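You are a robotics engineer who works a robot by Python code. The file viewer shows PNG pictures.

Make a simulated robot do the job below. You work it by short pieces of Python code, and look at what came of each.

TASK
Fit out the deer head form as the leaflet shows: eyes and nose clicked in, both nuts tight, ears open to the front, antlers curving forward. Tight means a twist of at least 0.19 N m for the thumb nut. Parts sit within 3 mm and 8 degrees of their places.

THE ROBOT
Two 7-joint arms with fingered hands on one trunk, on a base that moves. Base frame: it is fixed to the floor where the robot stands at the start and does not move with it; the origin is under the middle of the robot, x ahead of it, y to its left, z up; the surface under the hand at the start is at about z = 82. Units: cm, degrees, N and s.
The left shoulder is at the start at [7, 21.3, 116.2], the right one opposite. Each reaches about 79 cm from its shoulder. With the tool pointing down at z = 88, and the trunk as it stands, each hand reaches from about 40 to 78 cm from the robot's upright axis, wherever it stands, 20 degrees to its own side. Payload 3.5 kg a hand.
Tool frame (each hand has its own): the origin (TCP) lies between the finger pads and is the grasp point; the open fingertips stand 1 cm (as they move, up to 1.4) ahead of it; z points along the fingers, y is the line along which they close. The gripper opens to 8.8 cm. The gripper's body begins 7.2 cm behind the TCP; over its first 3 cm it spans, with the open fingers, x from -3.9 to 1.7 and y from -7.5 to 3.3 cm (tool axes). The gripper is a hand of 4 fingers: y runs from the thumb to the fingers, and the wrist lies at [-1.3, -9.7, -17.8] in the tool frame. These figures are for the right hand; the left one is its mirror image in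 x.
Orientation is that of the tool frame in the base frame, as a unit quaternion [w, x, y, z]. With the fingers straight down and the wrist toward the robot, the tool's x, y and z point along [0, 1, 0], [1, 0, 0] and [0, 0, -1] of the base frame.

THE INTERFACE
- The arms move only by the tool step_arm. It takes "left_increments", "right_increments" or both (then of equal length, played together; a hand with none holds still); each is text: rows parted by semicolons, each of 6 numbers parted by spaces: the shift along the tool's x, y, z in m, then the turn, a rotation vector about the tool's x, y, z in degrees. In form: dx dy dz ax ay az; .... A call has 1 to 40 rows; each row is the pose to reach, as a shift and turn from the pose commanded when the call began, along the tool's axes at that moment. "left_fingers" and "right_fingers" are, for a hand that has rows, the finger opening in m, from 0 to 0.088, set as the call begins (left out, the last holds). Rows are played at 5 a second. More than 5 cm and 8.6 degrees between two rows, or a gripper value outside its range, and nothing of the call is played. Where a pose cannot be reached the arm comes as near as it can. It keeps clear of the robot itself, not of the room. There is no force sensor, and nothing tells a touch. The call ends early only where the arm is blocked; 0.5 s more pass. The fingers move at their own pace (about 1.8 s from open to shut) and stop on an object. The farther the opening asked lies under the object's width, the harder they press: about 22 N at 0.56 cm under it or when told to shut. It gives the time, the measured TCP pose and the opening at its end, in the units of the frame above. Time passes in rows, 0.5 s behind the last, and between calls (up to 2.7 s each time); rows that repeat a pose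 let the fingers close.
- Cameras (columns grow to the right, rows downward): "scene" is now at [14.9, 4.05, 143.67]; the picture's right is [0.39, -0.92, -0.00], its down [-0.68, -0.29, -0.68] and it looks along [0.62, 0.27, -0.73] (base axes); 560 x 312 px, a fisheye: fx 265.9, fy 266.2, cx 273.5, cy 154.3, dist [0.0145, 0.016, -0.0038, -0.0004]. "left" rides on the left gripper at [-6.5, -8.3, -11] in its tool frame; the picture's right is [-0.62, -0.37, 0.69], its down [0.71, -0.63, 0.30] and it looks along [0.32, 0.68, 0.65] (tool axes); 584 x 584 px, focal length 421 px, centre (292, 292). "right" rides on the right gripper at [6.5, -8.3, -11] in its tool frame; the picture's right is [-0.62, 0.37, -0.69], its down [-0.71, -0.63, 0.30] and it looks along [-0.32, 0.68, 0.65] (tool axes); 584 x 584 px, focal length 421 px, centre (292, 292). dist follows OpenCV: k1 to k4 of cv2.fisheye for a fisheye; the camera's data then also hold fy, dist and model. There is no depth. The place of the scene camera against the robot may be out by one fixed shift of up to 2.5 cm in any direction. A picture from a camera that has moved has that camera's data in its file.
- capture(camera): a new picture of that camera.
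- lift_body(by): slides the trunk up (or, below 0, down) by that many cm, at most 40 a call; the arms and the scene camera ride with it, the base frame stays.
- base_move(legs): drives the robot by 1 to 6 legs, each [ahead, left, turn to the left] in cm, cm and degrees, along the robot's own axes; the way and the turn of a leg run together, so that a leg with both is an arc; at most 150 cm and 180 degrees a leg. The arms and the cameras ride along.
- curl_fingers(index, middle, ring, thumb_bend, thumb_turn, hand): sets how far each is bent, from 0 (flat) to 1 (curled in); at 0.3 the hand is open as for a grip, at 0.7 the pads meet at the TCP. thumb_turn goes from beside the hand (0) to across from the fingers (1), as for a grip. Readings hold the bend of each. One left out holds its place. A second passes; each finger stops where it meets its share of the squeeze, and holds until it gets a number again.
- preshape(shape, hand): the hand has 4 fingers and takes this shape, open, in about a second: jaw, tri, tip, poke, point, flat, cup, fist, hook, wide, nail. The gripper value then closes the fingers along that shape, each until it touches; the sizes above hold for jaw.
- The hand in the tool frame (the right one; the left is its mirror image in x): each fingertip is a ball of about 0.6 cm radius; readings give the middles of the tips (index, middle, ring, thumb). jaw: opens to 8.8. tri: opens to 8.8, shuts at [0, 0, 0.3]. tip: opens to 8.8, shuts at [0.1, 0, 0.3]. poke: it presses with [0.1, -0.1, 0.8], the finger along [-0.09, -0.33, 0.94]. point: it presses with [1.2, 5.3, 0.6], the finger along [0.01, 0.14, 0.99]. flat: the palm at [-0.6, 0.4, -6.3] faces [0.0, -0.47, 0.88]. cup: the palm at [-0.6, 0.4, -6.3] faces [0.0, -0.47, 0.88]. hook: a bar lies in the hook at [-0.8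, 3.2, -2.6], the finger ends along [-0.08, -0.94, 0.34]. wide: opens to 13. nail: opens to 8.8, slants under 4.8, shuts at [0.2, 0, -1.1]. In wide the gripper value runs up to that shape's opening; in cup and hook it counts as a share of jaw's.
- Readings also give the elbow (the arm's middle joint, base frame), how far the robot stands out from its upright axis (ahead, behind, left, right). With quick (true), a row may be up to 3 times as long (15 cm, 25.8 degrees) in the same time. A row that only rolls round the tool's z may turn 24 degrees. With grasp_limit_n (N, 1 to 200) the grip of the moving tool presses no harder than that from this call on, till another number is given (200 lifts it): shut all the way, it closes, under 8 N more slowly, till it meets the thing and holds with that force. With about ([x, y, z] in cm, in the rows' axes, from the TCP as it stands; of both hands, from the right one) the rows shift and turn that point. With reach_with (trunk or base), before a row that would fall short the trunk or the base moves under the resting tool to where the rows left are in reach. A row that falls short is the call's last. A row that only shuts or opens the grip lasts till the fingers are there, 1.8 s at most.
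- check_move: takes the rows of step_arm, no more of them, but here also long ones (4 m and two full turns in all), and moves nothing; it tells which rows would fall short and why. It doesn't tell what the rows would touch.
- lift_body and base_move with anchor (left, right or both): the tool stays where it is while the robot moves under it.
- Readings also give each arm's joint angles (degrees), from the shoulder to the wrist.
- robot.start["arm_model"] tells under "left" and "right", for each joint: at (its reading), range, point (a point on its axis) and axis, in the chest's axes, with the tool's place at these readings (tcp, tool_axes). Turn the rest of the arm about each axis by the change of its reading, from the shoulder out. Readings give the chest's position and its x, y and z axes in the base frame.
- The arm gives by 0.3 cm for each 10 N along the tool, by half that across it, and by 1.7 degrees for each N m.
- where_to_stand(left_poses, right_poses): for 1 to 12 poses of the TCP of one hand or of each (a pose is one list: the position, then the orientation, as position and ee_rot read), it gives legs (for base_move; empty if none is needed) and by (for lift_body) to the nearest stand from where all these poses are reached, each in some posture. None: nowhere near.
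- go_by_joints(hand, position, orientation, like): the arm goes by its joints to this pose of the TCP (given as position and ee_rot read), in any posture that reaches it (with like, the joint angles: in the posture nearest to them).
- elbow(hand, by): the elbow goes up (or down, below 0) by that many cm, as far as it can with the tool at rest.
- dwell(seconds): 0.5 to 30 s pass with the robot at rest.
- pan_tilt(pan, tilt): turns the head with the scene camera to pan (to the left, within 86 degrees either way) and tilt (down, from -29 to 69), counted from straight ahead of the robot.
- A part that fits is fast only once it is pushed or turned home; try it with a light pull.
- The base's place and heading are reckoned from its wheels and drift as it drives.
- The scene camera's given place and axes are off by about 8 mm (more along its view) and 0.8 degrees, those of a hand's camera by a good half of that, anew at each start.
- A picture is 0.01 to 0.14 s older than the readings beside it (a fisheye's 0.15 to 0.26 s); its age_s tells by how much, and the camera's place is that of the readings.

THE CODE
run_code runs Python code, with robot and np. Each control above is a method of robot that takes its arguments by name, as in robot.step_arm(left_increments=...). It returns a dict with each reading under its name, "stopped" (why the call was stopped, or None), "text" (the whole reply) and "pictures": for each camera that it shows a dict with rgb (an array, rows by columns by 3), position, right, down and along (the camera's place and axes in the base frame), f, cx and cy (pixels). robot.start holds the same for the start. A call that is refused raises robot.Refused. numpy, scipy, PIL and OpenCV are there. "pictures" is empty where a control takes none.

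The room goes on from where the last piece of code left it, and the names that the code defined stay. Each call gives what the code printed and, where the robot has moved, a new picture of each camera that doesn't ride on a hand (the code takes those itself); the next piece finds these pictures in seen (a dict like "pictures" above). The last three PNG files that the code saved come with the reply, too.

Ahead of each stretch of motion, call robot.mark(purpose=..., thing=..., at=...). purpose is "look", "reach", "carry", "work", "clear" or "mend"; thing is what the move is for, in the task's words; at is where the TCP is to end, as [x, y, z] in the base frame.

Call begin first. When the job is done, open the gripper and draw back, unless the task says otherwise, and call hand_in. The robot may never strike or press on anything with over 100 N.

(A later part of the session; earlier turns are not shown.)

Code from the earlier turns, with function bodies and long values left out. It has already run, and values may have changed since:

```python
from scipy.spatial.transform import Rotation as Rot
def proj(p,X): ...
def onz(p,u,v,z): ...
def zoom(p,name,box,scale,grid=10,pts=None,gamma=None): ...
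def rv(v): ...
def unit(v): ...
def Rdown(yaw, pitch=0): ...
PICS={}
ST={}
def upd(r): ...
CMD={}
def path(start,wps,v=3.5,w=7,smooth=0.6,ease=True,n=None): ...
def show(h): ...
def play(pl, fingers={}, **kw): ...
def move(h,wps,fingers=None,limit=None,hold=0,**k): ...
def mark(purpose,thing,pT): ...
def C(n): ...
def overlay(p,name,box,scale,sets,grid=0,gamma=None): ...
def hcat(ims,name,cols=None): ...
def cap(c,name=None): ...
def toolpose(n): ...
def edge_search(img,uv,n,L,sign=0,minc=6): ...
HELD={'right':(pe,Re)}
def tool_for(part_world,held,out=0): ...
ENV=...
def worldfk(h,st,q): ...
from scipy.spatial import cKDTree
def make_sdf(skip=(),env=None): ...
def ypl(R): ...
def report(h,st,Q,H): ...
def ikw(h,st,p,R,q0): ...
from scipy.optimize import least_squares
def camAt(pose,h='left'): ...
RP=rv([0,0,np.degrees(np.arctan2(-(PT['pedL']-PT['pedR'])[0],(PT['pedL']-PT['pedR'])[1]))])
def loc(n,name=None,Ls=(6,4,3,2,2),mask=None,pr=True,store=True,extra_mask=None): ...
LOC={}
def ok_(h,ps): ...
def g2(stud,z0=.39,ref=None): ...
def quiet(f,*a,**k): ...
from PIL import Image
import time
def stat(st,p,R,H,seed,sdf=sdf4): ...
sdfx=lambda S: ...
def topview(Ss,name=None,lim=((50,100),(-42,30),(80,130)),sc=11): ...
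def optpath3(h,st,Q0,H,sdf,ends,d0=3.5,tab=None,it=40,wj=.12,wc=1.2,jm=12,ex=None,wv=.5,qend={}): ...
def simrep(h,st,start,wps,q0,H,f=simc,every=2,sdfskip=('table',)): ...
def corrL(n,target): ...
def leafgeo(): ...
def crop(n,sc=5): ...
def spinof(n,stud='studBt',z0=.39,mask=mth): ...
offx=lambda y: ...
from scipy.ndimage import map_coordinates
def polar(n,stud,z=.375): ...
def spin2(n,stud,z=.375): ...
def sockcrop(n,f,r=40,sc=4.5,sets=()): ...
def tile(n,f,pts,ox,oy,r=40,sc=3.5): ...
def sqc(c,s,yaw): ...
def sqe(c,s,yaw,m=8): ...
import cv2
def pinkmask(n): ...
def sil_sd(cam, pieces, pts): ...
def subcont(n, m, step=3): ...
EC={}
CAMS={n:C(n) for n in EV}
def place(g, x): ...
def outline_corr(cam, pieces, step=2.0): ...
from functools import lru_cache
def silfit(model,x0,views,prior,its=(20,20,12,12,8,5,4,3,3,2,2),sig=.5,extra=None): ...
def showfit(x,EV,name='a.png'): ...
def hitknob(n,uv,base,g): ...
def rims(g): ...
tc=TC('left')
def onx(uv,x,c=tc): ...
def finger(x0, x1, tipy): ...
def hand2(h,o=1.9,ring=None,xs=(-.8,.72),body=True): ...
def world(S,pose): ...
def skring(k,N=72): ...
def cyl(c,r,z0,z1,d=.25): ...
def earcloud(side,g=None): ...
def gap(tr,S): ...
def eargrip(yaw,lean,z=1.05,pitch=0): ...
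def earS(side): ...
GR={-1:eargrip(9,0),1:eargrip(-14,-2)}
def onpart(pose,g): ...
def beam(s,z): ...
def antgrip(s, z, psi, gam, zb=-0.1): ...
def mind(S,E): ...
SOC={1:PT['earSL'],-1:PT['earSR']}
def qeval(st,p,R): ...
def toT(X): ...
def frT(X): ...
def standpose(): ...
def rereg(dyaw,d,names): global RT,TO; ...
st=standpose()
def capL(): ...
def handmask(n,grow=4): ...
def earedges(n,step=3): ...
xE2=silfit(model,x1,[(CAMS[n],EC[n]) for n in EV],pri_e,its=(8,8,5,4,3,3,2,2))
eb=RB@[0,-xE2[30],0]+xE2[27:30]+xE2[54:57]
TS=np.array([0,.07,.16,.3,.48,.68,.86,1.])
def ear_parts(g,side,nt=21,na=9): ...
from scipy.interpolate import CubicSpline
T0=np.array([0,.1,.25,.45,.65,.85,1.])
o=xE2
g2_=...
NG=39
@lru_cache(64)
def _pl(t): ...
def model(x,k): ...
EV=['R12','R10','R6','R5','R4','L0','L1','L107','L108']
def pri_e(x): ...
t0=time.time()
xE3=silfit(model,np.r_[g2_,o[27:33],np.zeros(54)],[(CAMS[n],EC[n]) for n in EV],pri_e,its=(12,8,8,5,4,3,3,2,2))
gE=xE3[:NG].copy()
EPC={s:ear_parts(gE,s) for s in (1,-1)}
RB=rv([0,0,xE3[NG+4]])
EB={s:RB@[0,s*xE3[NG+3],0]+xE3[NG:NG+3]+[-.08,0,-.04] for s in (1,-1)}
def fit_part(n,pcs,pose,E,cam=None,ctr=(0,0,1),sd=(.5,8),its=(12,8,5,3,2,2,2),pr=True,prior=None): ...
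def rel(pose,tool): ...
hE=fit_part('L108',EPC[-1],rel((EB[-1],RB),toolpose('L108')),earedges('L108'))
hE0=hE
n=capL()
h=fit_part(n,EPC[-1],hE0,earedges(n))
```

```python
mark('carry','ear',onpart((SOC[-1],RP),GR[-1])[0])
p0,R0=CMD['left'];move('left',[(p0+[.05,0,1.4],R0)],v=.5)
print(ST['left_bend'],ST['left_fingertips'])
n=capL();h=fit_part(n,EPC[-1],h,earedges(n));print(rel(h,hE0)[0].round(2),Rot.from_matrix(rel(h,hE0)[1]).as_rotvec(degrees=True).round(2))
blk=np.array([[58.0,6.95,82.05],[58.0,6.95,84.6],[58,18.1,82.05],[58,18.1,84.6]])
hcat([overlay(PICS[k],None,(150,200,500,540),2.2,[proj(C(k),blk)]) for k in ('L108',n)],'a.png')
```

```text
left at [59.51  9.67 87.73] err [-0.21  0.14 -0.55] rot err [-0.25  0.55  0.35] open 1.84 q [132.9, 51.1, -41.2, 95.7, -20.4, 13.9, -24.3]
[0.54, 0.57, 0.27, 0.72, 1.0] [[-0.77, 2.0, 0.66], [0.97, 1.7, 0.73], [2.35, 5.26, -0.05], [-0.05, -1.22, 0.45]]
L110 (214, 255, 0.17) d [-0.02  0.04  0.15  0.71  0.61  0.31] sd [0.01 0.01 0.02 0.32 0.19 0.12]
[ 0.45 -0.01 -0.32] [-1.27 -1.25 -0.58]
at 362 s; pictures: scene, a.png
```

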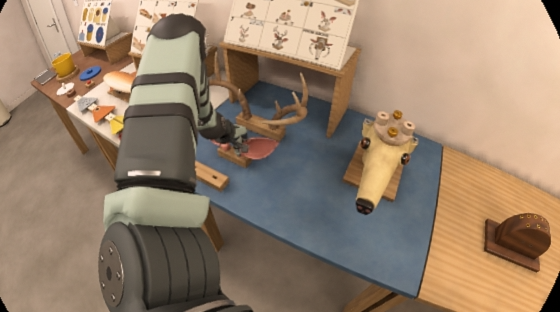

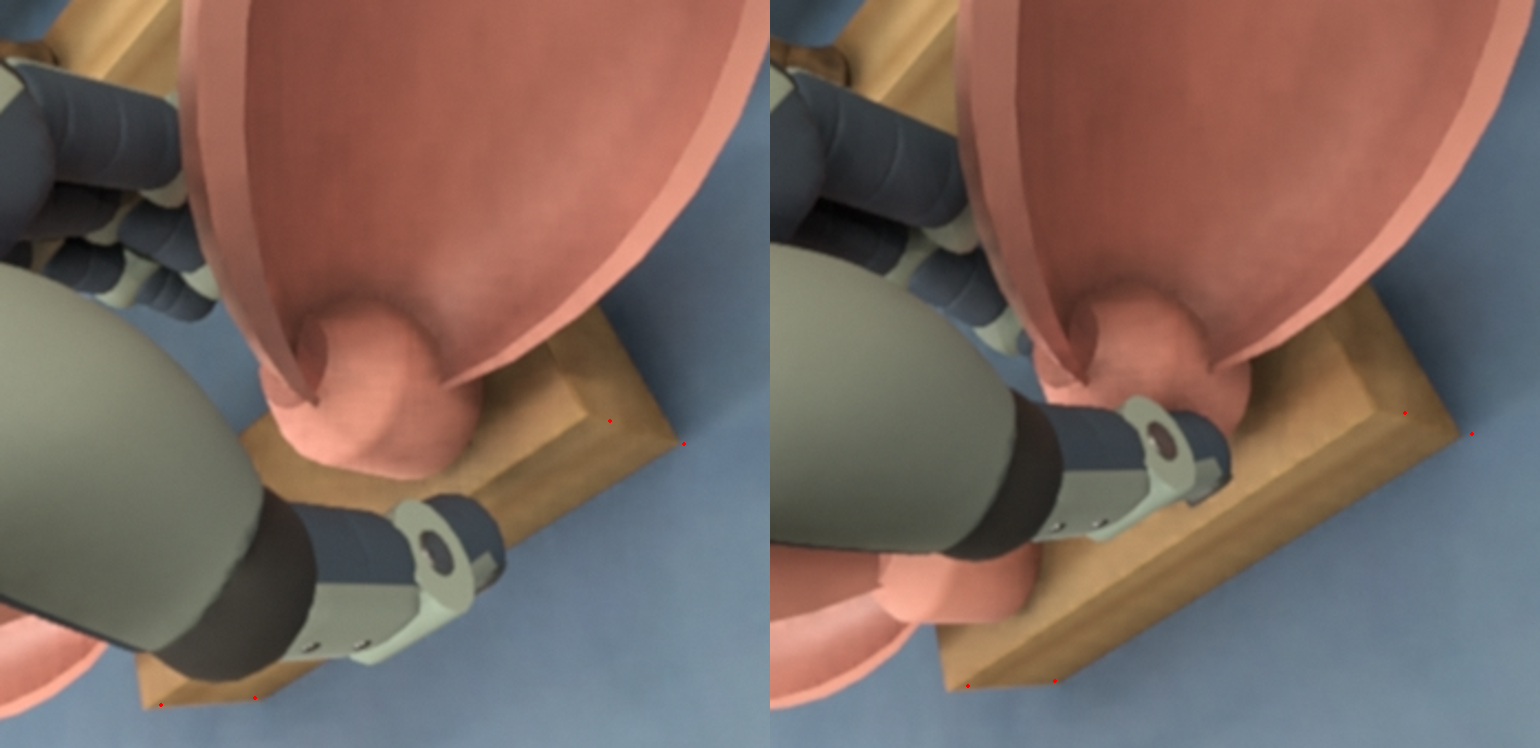

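```python
p0,R0=CMD['left'];p1=p0+[-.38,.03,0];play({'left':[(p1,R0)]+[(p1+[0,0,z],R0) for z in (.4,1,1.6,2.1)]})
print(ST['left_bend'],ST['left_fingertips'])
n=capL();h=fit_part(n,EPC[-1],h,earedges(n));print(rel(h,hE0)[0].round(2),Rot.from_matrix(rel(h,hE0)[1]).as_rotvec(degrees=True).round(2))
cap('scene','S37');c=C('S37');u,v=proj(c,eb+[0,0,2])
hcat([zoom(PICS[n],None,(230,280,450,500),3.5,10),zoom(PICS['S37'],None,(u-25,v-25,u+25,v+25),15,0,gamma=.8)],'a.png')
```

```text
left at [59.38  9.61 90.19] err [ 0.04  0.06 -0.19] rot err [-0.21  0.13  0.2 ] open 1.87 q [137.3, 48.1, -45.9, 98.3, -21.8, 12.8, -23.8]
[0.53, 0.56, 0.27, 0.74, 1.0] [[-0.64, 2.18, 0.65], [0.98, 1.77, 0.66], [2.35, 5.26, -0.05], [0.01, -1.11, 0.41]]
L111 (221, 269, 0.25) d [ 0.01  0.13 -0.07  2.77  1.69  2.84] sd [0.01 0.02 0.02 0.37 0.23 0.14]
[ 0.52  0.05 -0.25] [ 0.01  1.74 -3.4 ]
at 364 s; pictures: scene, a.png
```

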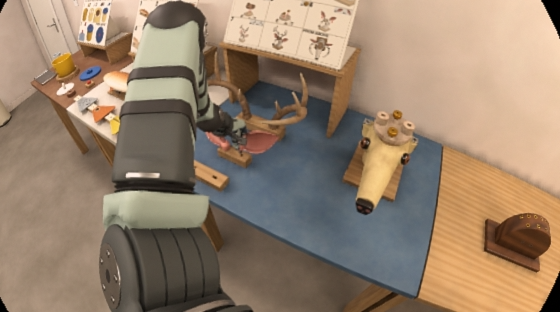

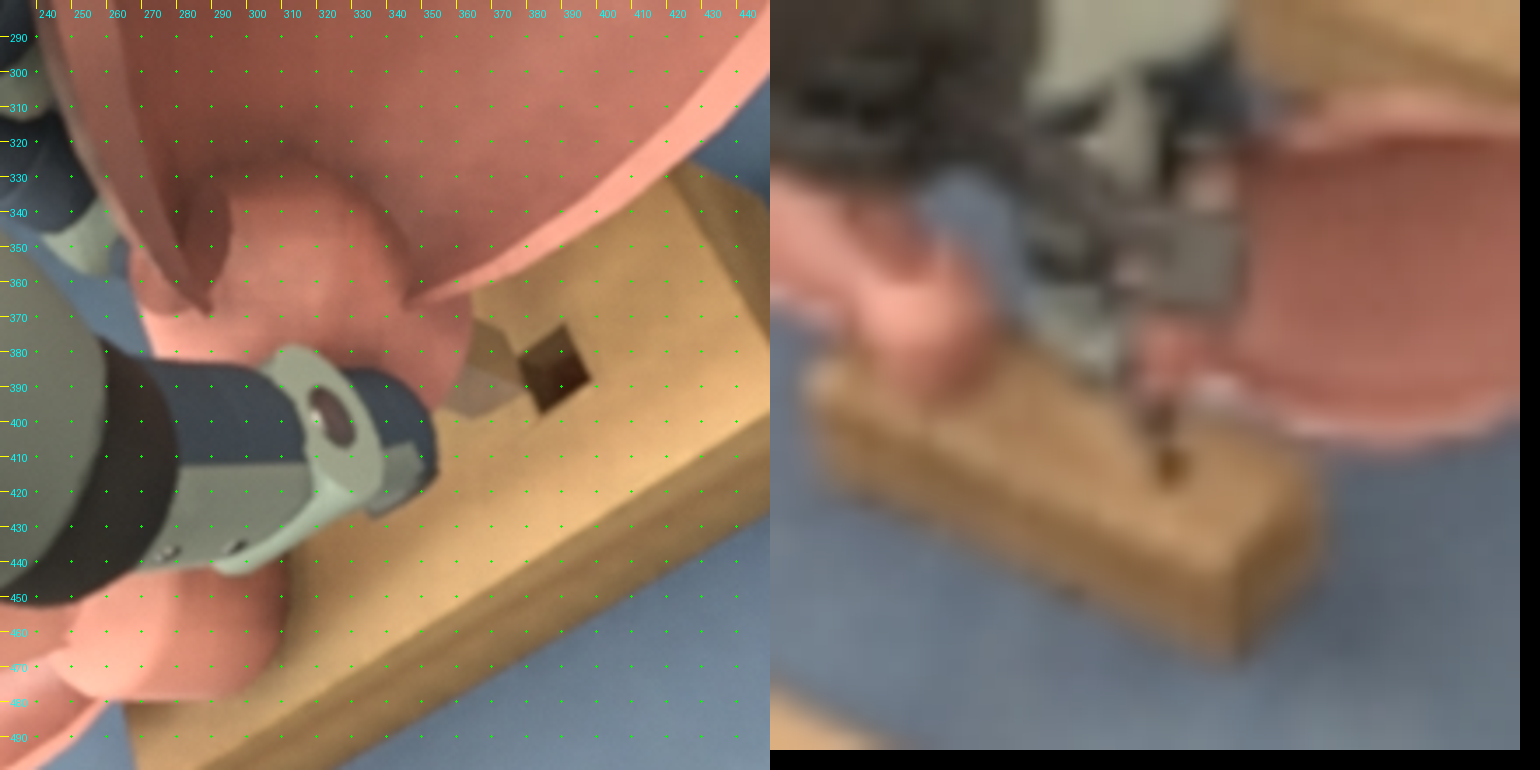

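```python
def mul(A,B): return A[0]+A[1]@B[0],A[1]@B[1]
def inv(A): return -A[1].T@A[0],A[1].T
true0=rel((EB[-1],RB),toolpose('L108'));BIAS={-1:mul(inv(hE0),true0)};print(BIAS[-1][0].round(2),Rot.from_matrix(BIAS[-1][1]).as_rotvec(degrees=True).round(2))
zoom(PICS['L111'],'a.png',(345,360,405,410),18,5,gamma=.9)
h111=h;pk=np.array([(368.6,371.2),(379.8,391),(364.5,399.5)])
for nm,hh in (('fit',h),('debiased',mul(h,BIAS[-1]))):
    def res(x):
        uv=proj(tc,sqc([x[2],x[3],-x[1]],x[0],x[4])@hh[1].T+hh[0]);return np.r_[np.concatenate([(uv-p)[np.linalg.norm(uv-p,axis=1).argmin()] for p in pk]),x[2:4]/.1,x[4]/4]
    s=least_squares(res,[.78,2,0,0,0]);print(nm,s.x.round(2),s.fun.round(1))
c=C('L111');print([onz(c,*p,85.4).round(2) for p in ((391,372.5),(398.7,387.5),(384.3,398.3),(377,383))])
```

```text
[ 0.07  0.02 -0.03] [-0.62 -1.17 -0.38]
fit [ 0.84  2.08 -0.13  0.12  4.01] [ 2.3  0.5 -0.9 -1.9 -1.1  0.7 -1.3  1.2  1. ]
debiased [ 0.85  2.14 -0.19  0.17  3.71] [ 2.3  0.3 -0.8 -1.8 -1.1  0.6 -1.9  1.7  0.9]
[array([60.07,  9.04, 85.4 ]), array([59.33,  9.03, 85.4 ]), array([59.29,  9.83, 85.4 ]), array([60.04,  9.85, 85.4 ])]
at 364 s; pictures: a.png
```

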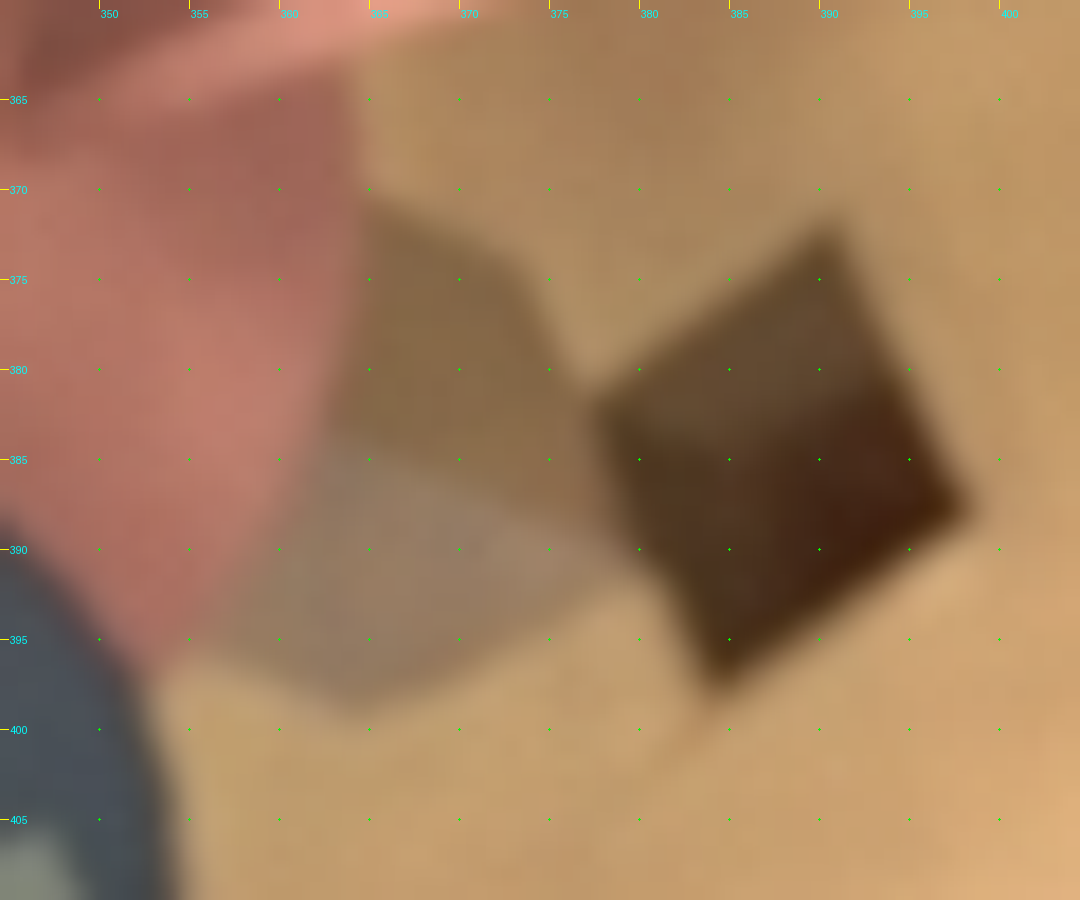

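```python
pk=np.array([(373.2,374.5),(380.2,391),(364.3,399.6)])
for nm,hh in (('fit',h),('debiased',mul(h,BIAS[-1]))):
    def res(x):
        uv=proj(tc,sqc([x[2],x[3],-x[1]],x[0],x[4])@hh[1].T+hh[0]);return np.r_[np.concatenate([(uv-p)[np.linalg.norm(uv-p,axis=1).argmin()] for p in pk])/.3,x[2:4]/.05,x[4]/4]
    s=least_squares(res,[.78,2,0,0,0]);print(nm,s.x.round(2),s.fun.round(1))
hc=np.array([(391,371.3),(399,387.8),(384.3,398.8),(376.5,382)]);q=np.array([onz(c,*p,85.4) for p in hc]);print(q.round(2),q.mean(0),np.linalg.norm(q-np.roll(q,1,0),axis=1),np.degrees(np.arctan2(*(q-np.roll(q,1,0))[:,1::-1].T))%90)
print(EB[-1])
# ear block edges for its heading
n='L111';Image.fromarray(PICS[n]['rgb']).resize((1168,1168),Image.BICUBIC).save('a.png')
```

```text
fit [ 0.78  2.22 -0.14  0.13 -1.05] [ 0.9 -1.4 -1.9  0.2  1.4  0.4 -2.7  2.6 -0.3]
debiased [ 0.78  2.28 -0.2   0.18 -1.35] [ 0.7 -1.7 -1.9  0.4  1.6  0.  -4.   3.6 -0.3]
[[60.12  9.02 85.4 ]
 [59.32  9.02 85.4 ]
 [59.27  9.84 85.4 ]
 [60.09  9.85 85.4 ]] [59.7   9.43 85.4 ] [0.83 0.8  0.82 0.82] [ 1.92 89.74  3.33  0.38]
[59.85  9.5  85.39]
at 364 s; pictures: a.png
```

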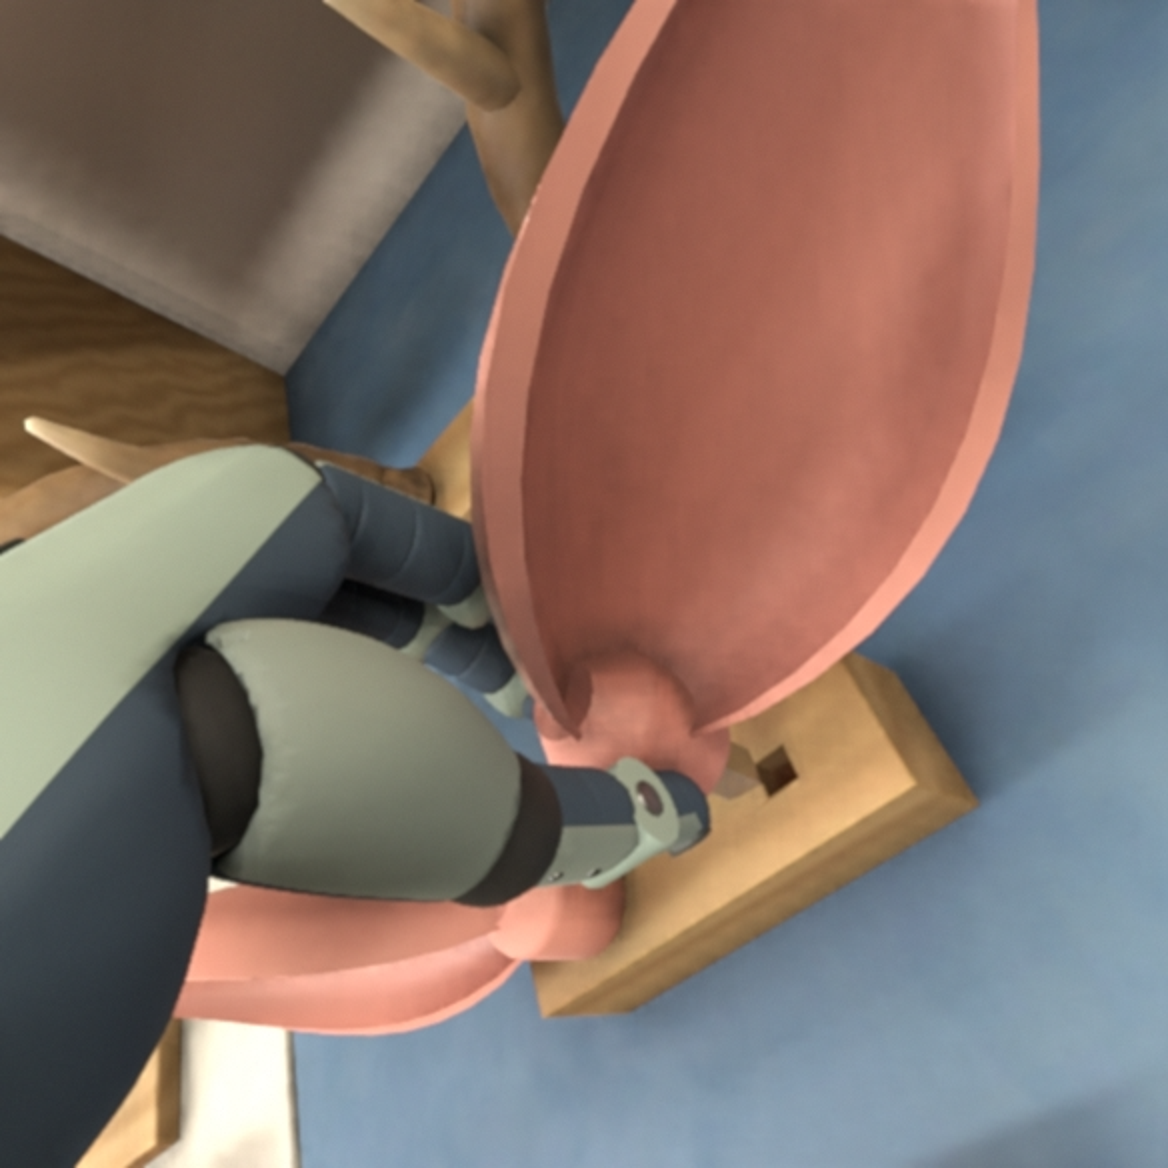

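```python
EARP={s:earcloud(s) for s in (1,-1)};trE={s:cKDTree(EARP[s]) for s in (1,-1)};ES={s:earS(s) for s in (1,-1)}
ENV['earL']=world(ES[1],(EB[1],RB));ENV.pop('earR',None)
HELD['left']=h111;q_now=np.array(ST['left_joint angles'])
Hh=np.vstack([hand2('left',1.9,5)[::3],world(ES[-1],h111)[::2],world(ES[-1][-4:],h111)])
tgt=tool_for((SOC[-1],RP),h111,out=3.6);print(tgt[0],ypl(tgt[1]))
sdfE=make_sdf(('table','earblk'))
c0=CMD['left']
w=[c0,(np.array([55.5,10,92.5]),Rdown(5)),(np.array([54,4,101.]),Rdown(0)),(np.array([59,-10,110.]),Rdown(0)),(np.array([70,-27,113.]),Rdown(6)),(tgt[0]+[-1.2,-.3,5],tgt[1]),tgt]
ps=path(w[0],w[1:],n=25,ease=False);Q0=[ikw('left',st,*w[0],q_now)]
for p,R in ps: q=Q0[-1].copy();q[0]=min(q[0],155);Q0.append(ikw('left',st,p,R,q))
n=len(Q0);t0=time.time()
Q7=optpath3('left',st,Q0,Hh,sdfE,{0:(*w[0],30,15),n-1:(*tgt,30,15),n-2:(tgt[0]+[0,-.3,2.2],tgt[1],8,4)},d0=3.3,it=45,qend={0:Q0[0]},tab=[86]*n,ex=lambda k,q,p,R:R[:2,2]*8)
report('left',st,Q7,Hh);print(time.time()-t0)
```

```text
[ 78.01 -37.03 104.66] [13.11  2.85  1.18]
[59.3  9.6 90.4] [ 9.  0. -0.] earblk 1.0 low 86.1 [137.  48. -46.  98. -22.  13. -24.]
[57.1  8.5 91.7] [ 8. -1. -1.] earblk 2.4 low 87.4 [141.  44. -50. 105. -23.  14. -26.]
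[55.2  7.6 93.4] [ 7. -2. -2.] antR 2.8 low 89.1 [144.  40. -54. 111. -25.  14. -28.]
[53.8  6.6 95.6] [ 7. -2. -2.] antR 2.8 low 91.2 [148.  36. -57. 116. -25.  14. -28.]
[53.   5.8 98. ] [ 8. -2. -1.] antR 3.0 low 93.7 [152.  32. -60. 120. -26.  13. -28.]
[ 52.9   4.8 100.5] [ 8. -1. -1.] antR 2.9 low 96.2 [155.  27. -61. 123. -25.  11. -26.]
[ 53.2   3.6 102.9] [ 8. -1. -1.] antR 2.8 low 98.6 [157.  22. -61. 125. -25.   9. -23.]
[ 54.1   2.  105. ] [ 8. -0. -1.] antR 2.7 low 100.7 [158.  18. -59. 125. -24.   6. -20.]
[ 55.3  -0.  106.6] [ 7. -0. -0.] antR 3.1 low 102.3 [158.  14. -56. 125. -23.   4. -16.]
[ 56.6  -2.4 108. ] [ 5. -0. -0.] antR 4.2 low 103.7 [158.  10. -53. 123. -22.   2. -12.]
[ 58.1  -4.9 109.2] [ 4. -0. -0.] antR 3.8 low 104.9 [157.   7. -49. 122. -21.  -0.  -8.]
[ 59.7  -7.5 110.2] [ 3. -0.  0.] antR 2.9 low 105.9 [156.   5. -45. 119. -20.  -3.  -3.]
[ 61.4 -10.2 111.1] [ 2. -0.  0.] antR 4.4 low 106.8 [155.   2. -42. 116. -19.  -5.   1.]
[ 63.  -13.  111.8] [ 2. -0.  0.] antR 7.1 low 107.5 [154.   0. -38. 112. -17.  -8.   6.]
[ 64.7 -15.7 112.5] [ 2. -0.  0.] antR 10.1 low 108.2 [152.  -1. -34. 108. -16. -10.  10.]
[ 66.5 -18.5 113.1] [ 2.  0. -0.] top 8.7 low 108.8 [150.  -3. -31. 103. -14. -14.  14.]
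[ 68.2 -21.3 113.6] [ 3.  0. -0.] top 6.7 low 109.3 [147.  -4. -28.  97. -11. -17.  18.]
[ 69.9 -24.1 114. ] [ 3.  0. -0.] top 4.7 low 109.7 [144.  -5. -25.  91.  -9. -20.  22.]
[ 71.6 -26.8 114.2] [4. 1. 0.] top 3.7 low 109.9 [141.  -5. -22.  84.  -6. -24.  25.]
[ 73.2 -29.4 114.2] [6. 1. 0.] top 4.1 low 109.9 [137.  -6. -20.  77.  -2. -28.  27.]
[ 74.8 -31.9 113.9] [7. 2. 0.] top 3.1 low 109.6 [133.  -6. -17.  69.   2. -31.  29.]
[ 76.2 -34.1 113. ] [9. 3. 1.] top 2.6 low 108.7 [128.  -6. -15.  61.   6. -34.  29.]
[ 77.2 -35.8 111.4] [10.  3.  1.] top 2.6 low 107.1 [123.  -6. -11.  54.  12. -36.  29.]
[ 77.7 -36.9 109.3] [12.  3.  1.] plate 2.9 low 105.0 [118.  -6.  -7.  48.  19. -36.  26.]
[ 78.  -37.3 106.9] [13.  3.  1.] top 2.6 low 102.6 [114.  -5.  -2.  44.  26. -35.  21.]
[ 78.  -37.1 104.8] [13.  3.  1.] form 0.5 low 100.5 [111.  -2.   6.  42.  34. -31.  14.]
12.765355587005615
at 364 s; pictures: none, as the robot has not moved
```

```python
W7=[worldfk('left',st,q) for q in Q7];W7[-1]=tgt
ps=path(CMD['left'],W7[1:],v=2.6,w=5,smooth=.4);print(len(ps));ok_('left',ps)
play({'left':ps});print(ST['left_bend'],ST['left_fingertips'])
n=capL();h=fit_part(n,EPC[-1],h111,earedges(n));print(rel(h,h111)[0].round(2),Rot.from_matrix(rel(h,h111)[1]).as_rotvec(degrees=True).round(2))
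cap('scene','S38');c=C('S38');u,v=proj(c,SOC[-1]+[0,-4,4])
hcat([overlay(PICS[n],None,(0,0,584,584),1.5,[fit_part.uv,proj(C(n),sqe(SOC[-1],.83,1.1,3))]),zoom(PICS['S38'],None,(u-45,v-45,u+45,v+45),9,0,gamma=.8)],'a.png')
```

```text
30
left at [ 78.35 -36.86 104.64] err [ 0.34  0.16 -0.02] rot err [ 0.13 -0.02 -0.33] open 1.81 q [112.6, -10.0, -22.8, 49.3, 1.7, -34.0, 44.0]
[0.52, 0.56, 0.27, 0.74, 1.0] [[-0.64, 2.18, 0.65], [0.98, 1.77, 0.66], [2.35, 5.26, -0.05], [0.05, -1.17, 0.39]]
L112 (217, 226, 0.21) d [-0.1   0.02  0.11 -0.87 -0.37  1.48] sd [0.01 0.02 0.02 0.37 0.28 0.14]
[ 0.07 -0.09 -0.11] [-0.11 -0.95 -1.48]
at 371 s; pictures: scene, a.png
```

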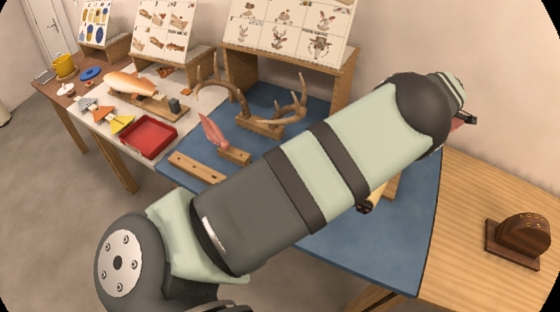

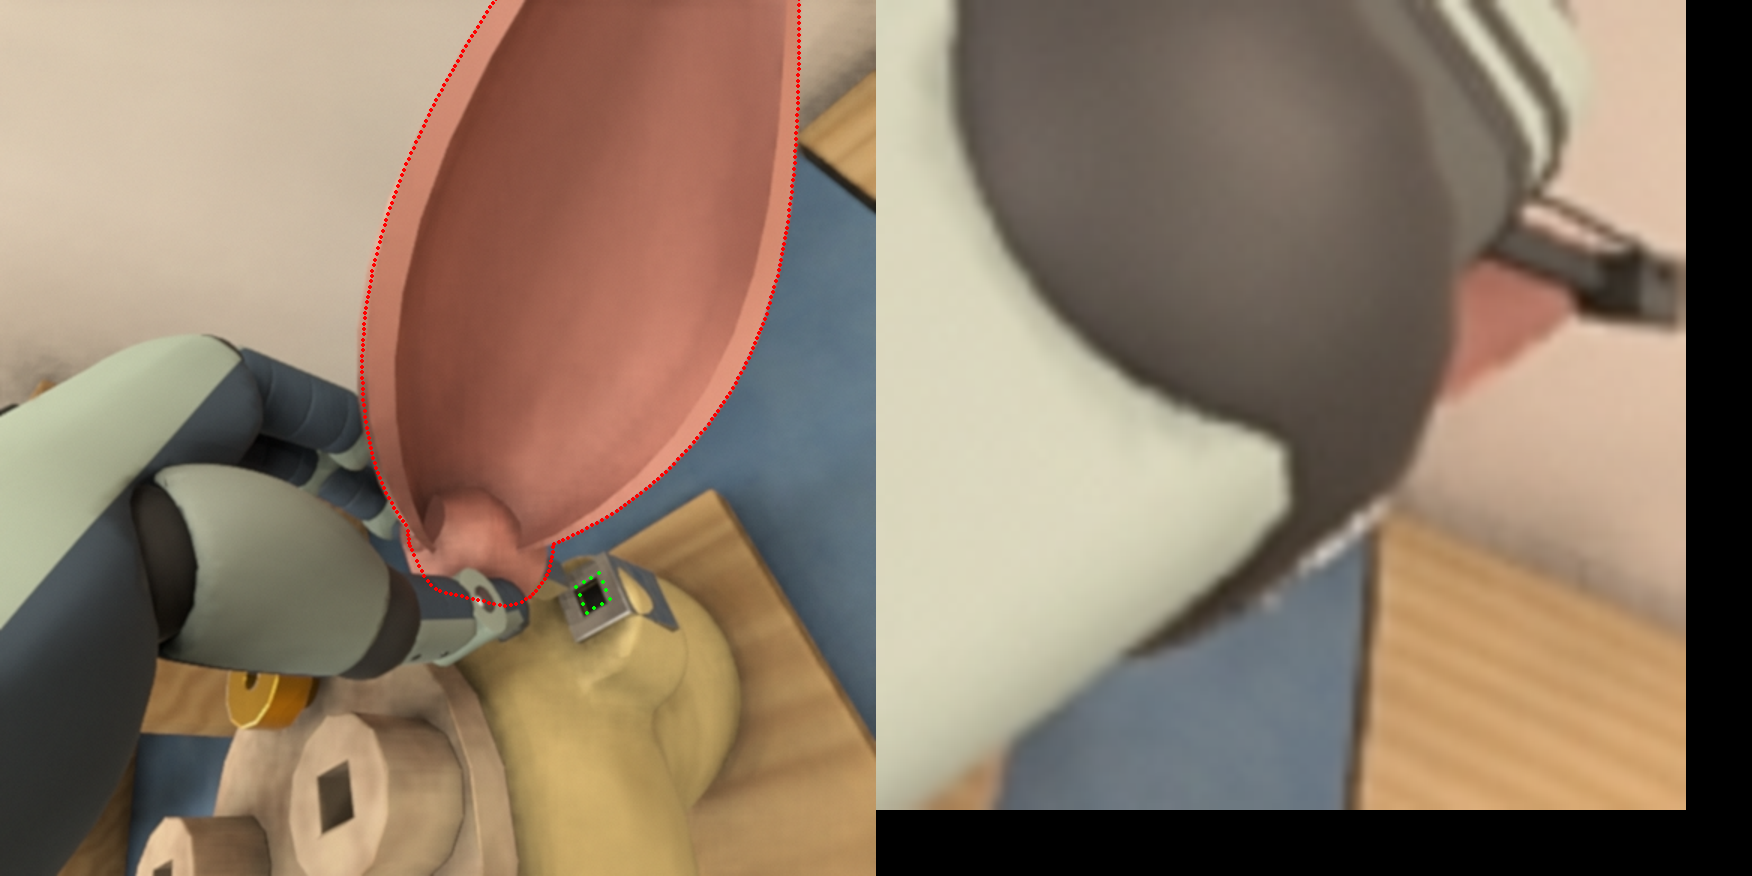

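```python
h112=h;loc('L112',mask=handmask('L112')|pinkmask('L112'));c=camAt(LOC['L112']);print(LOC['L112'][0]-CMD['left'][0])
def pegpts(hh,L=2.22,o=(0,0),s=.78): return np.vstack([sqc([*o,-L],s,0),sqc([*o,-.8],s,0)])@hh[1].T+hh[0]
hcat([overlay(PICS['L112'],None,(350,355,430,435),11,[proj(c,sqe(SOC[-1],.83,1.1,3)),proj(c,sqe(SOC[-1],1.88,1.1,4)),proj(tc,pegpts(h))],grid=5,gamma=.7),overlay(PICS['L112'],None,(220,100,400,400),2.9,[fit_part.uv,fit_part.E])],'a.png')
```

```text
L112 n [ 5  5  6  7 23] med 0.41 shift [ 0.07 -0.1  -0.  ] rot [-0.13  0.    0.17] sd [0.01 0.04 0.04] bias [ 0.   0.2  0.6 -0.1 -0.1]
[ 0.42  0.05 -0.01]
at 371 s; pictures: a.png
```

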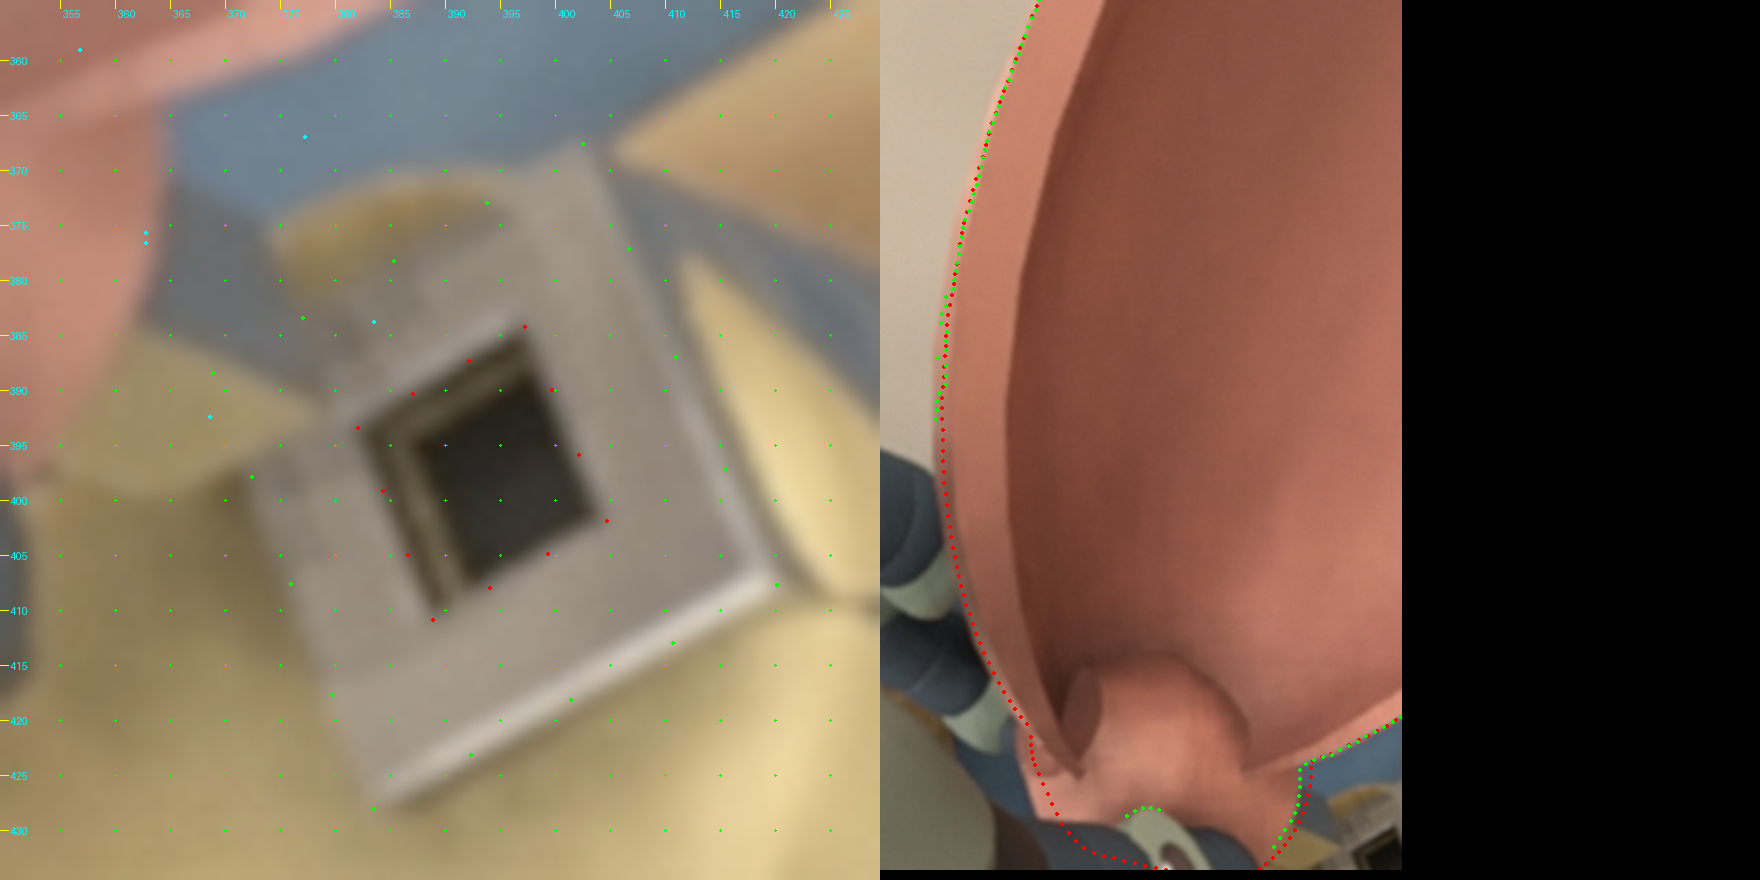

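```python
from scipy.ndimage import gaussian_filter
def cedges(n,region,thr=1.6,sg=1.3,step=4):
    a=PICS[n]['rgb'].astype(float);gx=np.stack([gaussian_filter(a[...,k],sg,order=(0,1)) for k in range(3)],-1);gy=np.stack([gaussian_filter(a[...,k],sg,order=(1,0)) for k in range(3)],-1)
    A,B,Cc=(gx*gx).sum(2),(gy*gy).sum(2),(gx*gy).sum(2);th=.5*np.arctan2(2*Cc,A-B);m=np.sqrt((A+B)/2+np.sqrt(((A-B)/2)**2+Cc**2))
    v,u=np.nonzero(region&(m>thr));nn=np.c_[np.cos(th[v,u]),np.sin(th[v,u])];f=lambda s:map_coordinates(m,[v+s*nn[:,1],u+s*nn[:,0]],order=1);m0,mp,mm=m[v,u],f(1),f(-1)
    k=(m0>=mp)&(m0>=mm)&(m0>1.35*np.minimum(f(3.5),f(-3.5)));d=.5*(mm-mp)/(mm+mp-2*m0-1e-9);P=(np.c_[u,v]+d[:,None]*nn)[k];nn=nn[k];o=np.argsort(-m0[k]);tr=cKDTree(P);used=np.zeros(len(P),bool);keep=[]
    for i in o:
        if not used[i]: keep.append(i);used[tr.query_ball_point(P[i],step)]=True
    return P[keep],nn[keep]
def ray(c,uv): return c['along']+np.outer((uv[:,0]-c['cx'])/c['f'],c['right'])+np.outer((uv[:,1]-c['cy'])/c['f'],c['down'])
def ear_template(n,side,pose):
    reg_=cv2.dilate(pinkmask(n).astype('uint8'),np.ones((5,5)))>0;reg_&=~handmask(n,2);reg_[:4]=False;reg_[:,-4:]=False
    uv,nn=cedges(n,reg_);Ps=ear_parts(gE,side,nt=201);rim=np.vstack([[p[0],p[8]] for p in Ps[1:]]);z=np.linspace(0,gE[4],15);t=np.linspace(0,2*np.pi,48)
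    kn=np.vstack([np.c_[r*np.cos(t),r*np.sin(t),0*t+zz] for zz,r in zip(z,np.interp(z,[0,gE[3],gE[4]],gE[:3]))])@pose[1].T+pose[0]
    rim=rim@pose[1].T+pose[0];d,i=cKDTree(proj(tc,rim)).query(uv);dep=(rim[i]-tc['position'])@tc['along'];ok=d<.62*421/dep
    I,J,s,p,_=outline_corr(tc,[Ps[0]@pose[1].T+pose[0]],1);dk,ik_=cKDTree(p).query(uv);K=Ps[0]@pose[1].T+pose[0];kp=(K[I]*(1-s)+K[J]*s)[ik_];isk=(dk<2.5)&(d>5);dep[isk]=((kp-tc['position'])@tc['along'])[isk];ok|=isk
    pm=pinkmask(n);inner=pm[np.clip((uv+3*nn)[:,1].astype(int),0,583),np.clip((uv+3*nn)[:,0].astype(int),0,583)]&pm[np.clip((uv-3*nn)[:,1].astype(int),0,583),np.clip((uv-3*nn)[:,0].astype(int),0,583)]
    X=tc['position']+ray(tc,uv)*dep[:,None];X2=tc['position']+ray(tc,uv+np.c_[-nn[:,1],nn[:,0]])*dep[:,None]
    return ((X-pose[0])@pose[1])[ok],((X2-X)@pose[1])[ok],inner[ok]
def track_edges(n,T,pose,Ls=(7,5,3,2,2,1.5),mask=None,sd=(.5,8),ctr=(0,0,1),prior=None,pr=True,cam=None):
    X,D,inner=T;cam=cam or tc;a=PICS[n]['rgb'].astype(float);mask=handmask(n,2) if mask is None else mask;ctr=np.array(ctr,float);p0,R0=pose;c=p0+R0@ctr
    P=lambda x:(c+x[:3]-rv(x[3:6])@R0@ctr,rv(x[3:6])@R0);x=np.zeros(6)
    for L in Ls:
        p,R=P(x);uv=proj(cam,X@R.T+p);t=proj(cam,(X+D)@R.T+p)-uv;nn=np.c_[t[:,1],-t[:,0]]/np.linalg.norm(t,axis=1)[:,None]
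        e,ok=edge_search(a,uv,nn,L,0,1.5);iv=np.clip(uv.astype(int),0,583);ok&=~mask[iv[:,1],iv[:,0]]&(uv.min(1)>3)&(uv.max(1)<580);w=np.where(inner,.3,.6)
        s=least_squares(lambda x:np.r_[((((proj(cam,X@P(x)[1].T+P(x)[0])-e)*nn).sum(1))/w)[ok],x[:3]/sd[0],x[3:]/sd[1],prior(*P(x)) if prior else []],x,loss='cauchy',f_scale=max(L*.8,1.5),x_scale=[.1,.1,.1,1,1,1]);x=s.x
    if pr: print(n,ok.sum(),'of',len(X),'med %.2f'%np.median(np.abs(s.fun[:ok.sum()]*w[ok])),'sd',np.sqrt(np.diag(np.linalg.pinv(s.jac.T@s.jac))).round(2))
    p,R=P(x);track_edges.uv=proj(cam,X@R.T+p);track_edges.e=e[ok];return p,R
TE={-1:ear_template('L108',-1,true0)};print(len(TE[-1][0]),TE[-1][2].sum())
HE={};hh=true0;ims=[overlay(PICS['L108'],None,(220,0,540,440),1.8,[proj(tc,TE[-1][0]@true0[1].T+true0[0])])]
for n,h0_ in (('L109',mul(h109 if 'h109' in globals() else true0,(np.array([.35,0,-.15]),np.eye(3)))),('L110',None),('L111',mul(h111,BIAS[-1])),('L112',None)):
    hh=track_edges(n,TE[-1],h0_ or hh);HE[n]=hh;d=rel(hh,true0);print('   ',d[0].round(2),Rot.from_matrix(d[1]).as_rotvec(degrees=True).round(2),'peg corners',proj(tc,pegpts(hh))[:4].round(1).tolist())
    if n in('L111','L112'): ims.append(overlay(PICS[n],None,(220,0,540,440),1.8,[track_edges.uv]))
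hcat(ims,'a.png')
```

```text
457 285
L109 375 of 457 med 0.22 sd [0.   0.01 0.01 0.08 0.04 0.05]
    [ 0.33  0.04 -0.11] [-0.8   0.63 -0.06] peg corners [[359.5, 378.9], [366.6, 395.3], [380.9, 385.2], [373.2, 368.7]]
L110 317 of 457 med 0.19 sd [0.   0.01 0.01 0.08 0.04 0.06]
    [ 0.42 -0.05 -0.21] [-1.97 -2.3  -0.92] peg corners [[361.2, 373.3], [368.7, 389.7], [382.9, 379.8], [374.8, 363.3]]
L111 357 of 457 med 0.20 sd [0.   0.01 0.01 0.08 0.04 0.05]
    [ 0.5   0.1  -0.23] [ 0.33  3.18 -3.77] peg corners [[359.0, 378.4], [364.6, 395.0], [379.4, 386.2], [373.3, 369.4]]
L112 332 of 457 med 0.19 sd [0.   0.01 0.01 0.1  0.05 0.07]
    [ 0.56  0.1  -0.3 ] [ 0.69  4.42 -6.3 ] peg corners [[359.6, 378.2], [364.3, 395.1], [379.4, 387.0], [374.1, 370.1]]
at 371 s; pictures: a.png
```

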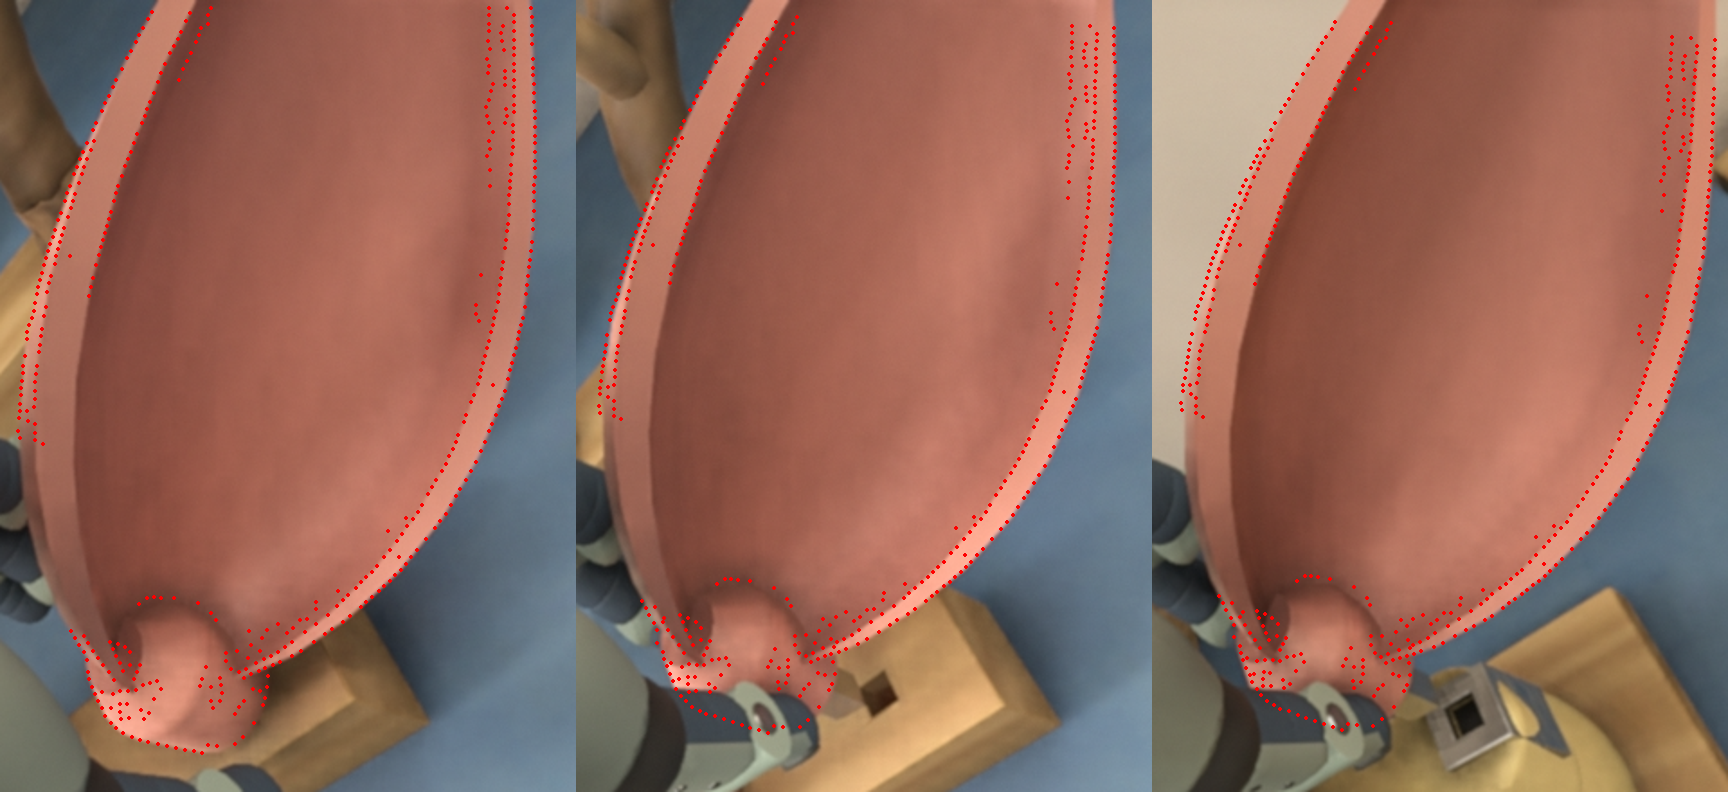

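```python
def knobp(g): t=np.linspace(0,2*np.pi,32,endpoint=False);return np.vstack([np.c_[r*np.cos(t),r*np.sin(t),0*t+z] for r,z in ((g[0],0),(g[1],g[3]),(g[2],g[4]))])
V3=xE3[NG+6:].reshape(-1,6);vs=[]
for k,n in enumerate(EV):
    pcs=model(xE3,k);I,J,s,p,nn=outline_corr(CAMS[n],pcs,1);off=np.cumsum([0]+[len(P) for P in pcs]);K=np.searchsorted(off,I,side='right')-1;isk=(K==0)|(K==21)
    E=subcont(n,pinkmask(n),1)
    if n in('L107','L108'): m=handmask(n);E=E[~m[E[:,1].round().astype(int),E[:,0].round().astype(int)]]
    d=cKDTree(p[isk]).query(E)[0];d2=cKDTree(p[~isk]).query(E)[0];vs.append((CAMS[n],E[(d<2.5)&(d2>4)]))
def modk(x,k):
    v=V3[k]+np.r_[x[12+3*k:15+3*k],0,0,0];c=np.array([60,12.6,87]) if k<7 else np.array([59.9,9.5,86.7]);Rk=rv(v[3:]);Rz=rv([0,0,x[9]])
    return [((knobp(x[:5])@rv([-s*x[10],x[11],0]).T+[0,s*x[8],0])@Rz.T+x[5:8]-c)@Rk.T+c+v[:3] for s in(1,-1)]
xk=silfit(modk,np.r_[xE3[:5],xE3[NG:NG+5],0,0,np.zeros(27)],vs,lambda x:np.r_[x[12:]/.015,x[10:12]/10],its=(3,3,2,2,1.5,1.5));print(xk[:12].round(2),silfit.sd[:12].round(2),silfit.info)
print(xE3[:5].round(2),xE3[NG:NG+6].round(2))
for n in ('L111','L112'):
    P=proj(tc,pegpts(HE[n]));print(n,np.degrees(np.arctan2(*(P[:4]-P[4:]).T[::-1])).round(1))
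hcat([zoom(PICS[n],None,(345,360,390,405),18,5,gamma=.9) for n in('L111','L112')],'a.png')
```

```text
[ 1.32  1.36  0.79  1.92  2.82 59.92 12.55 85.44  3.01  0.63  2.73 -0.78] [0.   0.01 0.02 0.01 0.03 0.01 0.01 0.01 0.01 0.06 0.32 0.19] (1202, 1203, 0.34)
[1.32 1.35 0.73 1.95 2.86] [59.89 12.56 85.43  3.06  0.74  0.2 ]
L111 [19.9 18.  19.8 21.7]
L112 [21.7 19.9 21.6 23.4]
at 371 s; pictures: a.png
```

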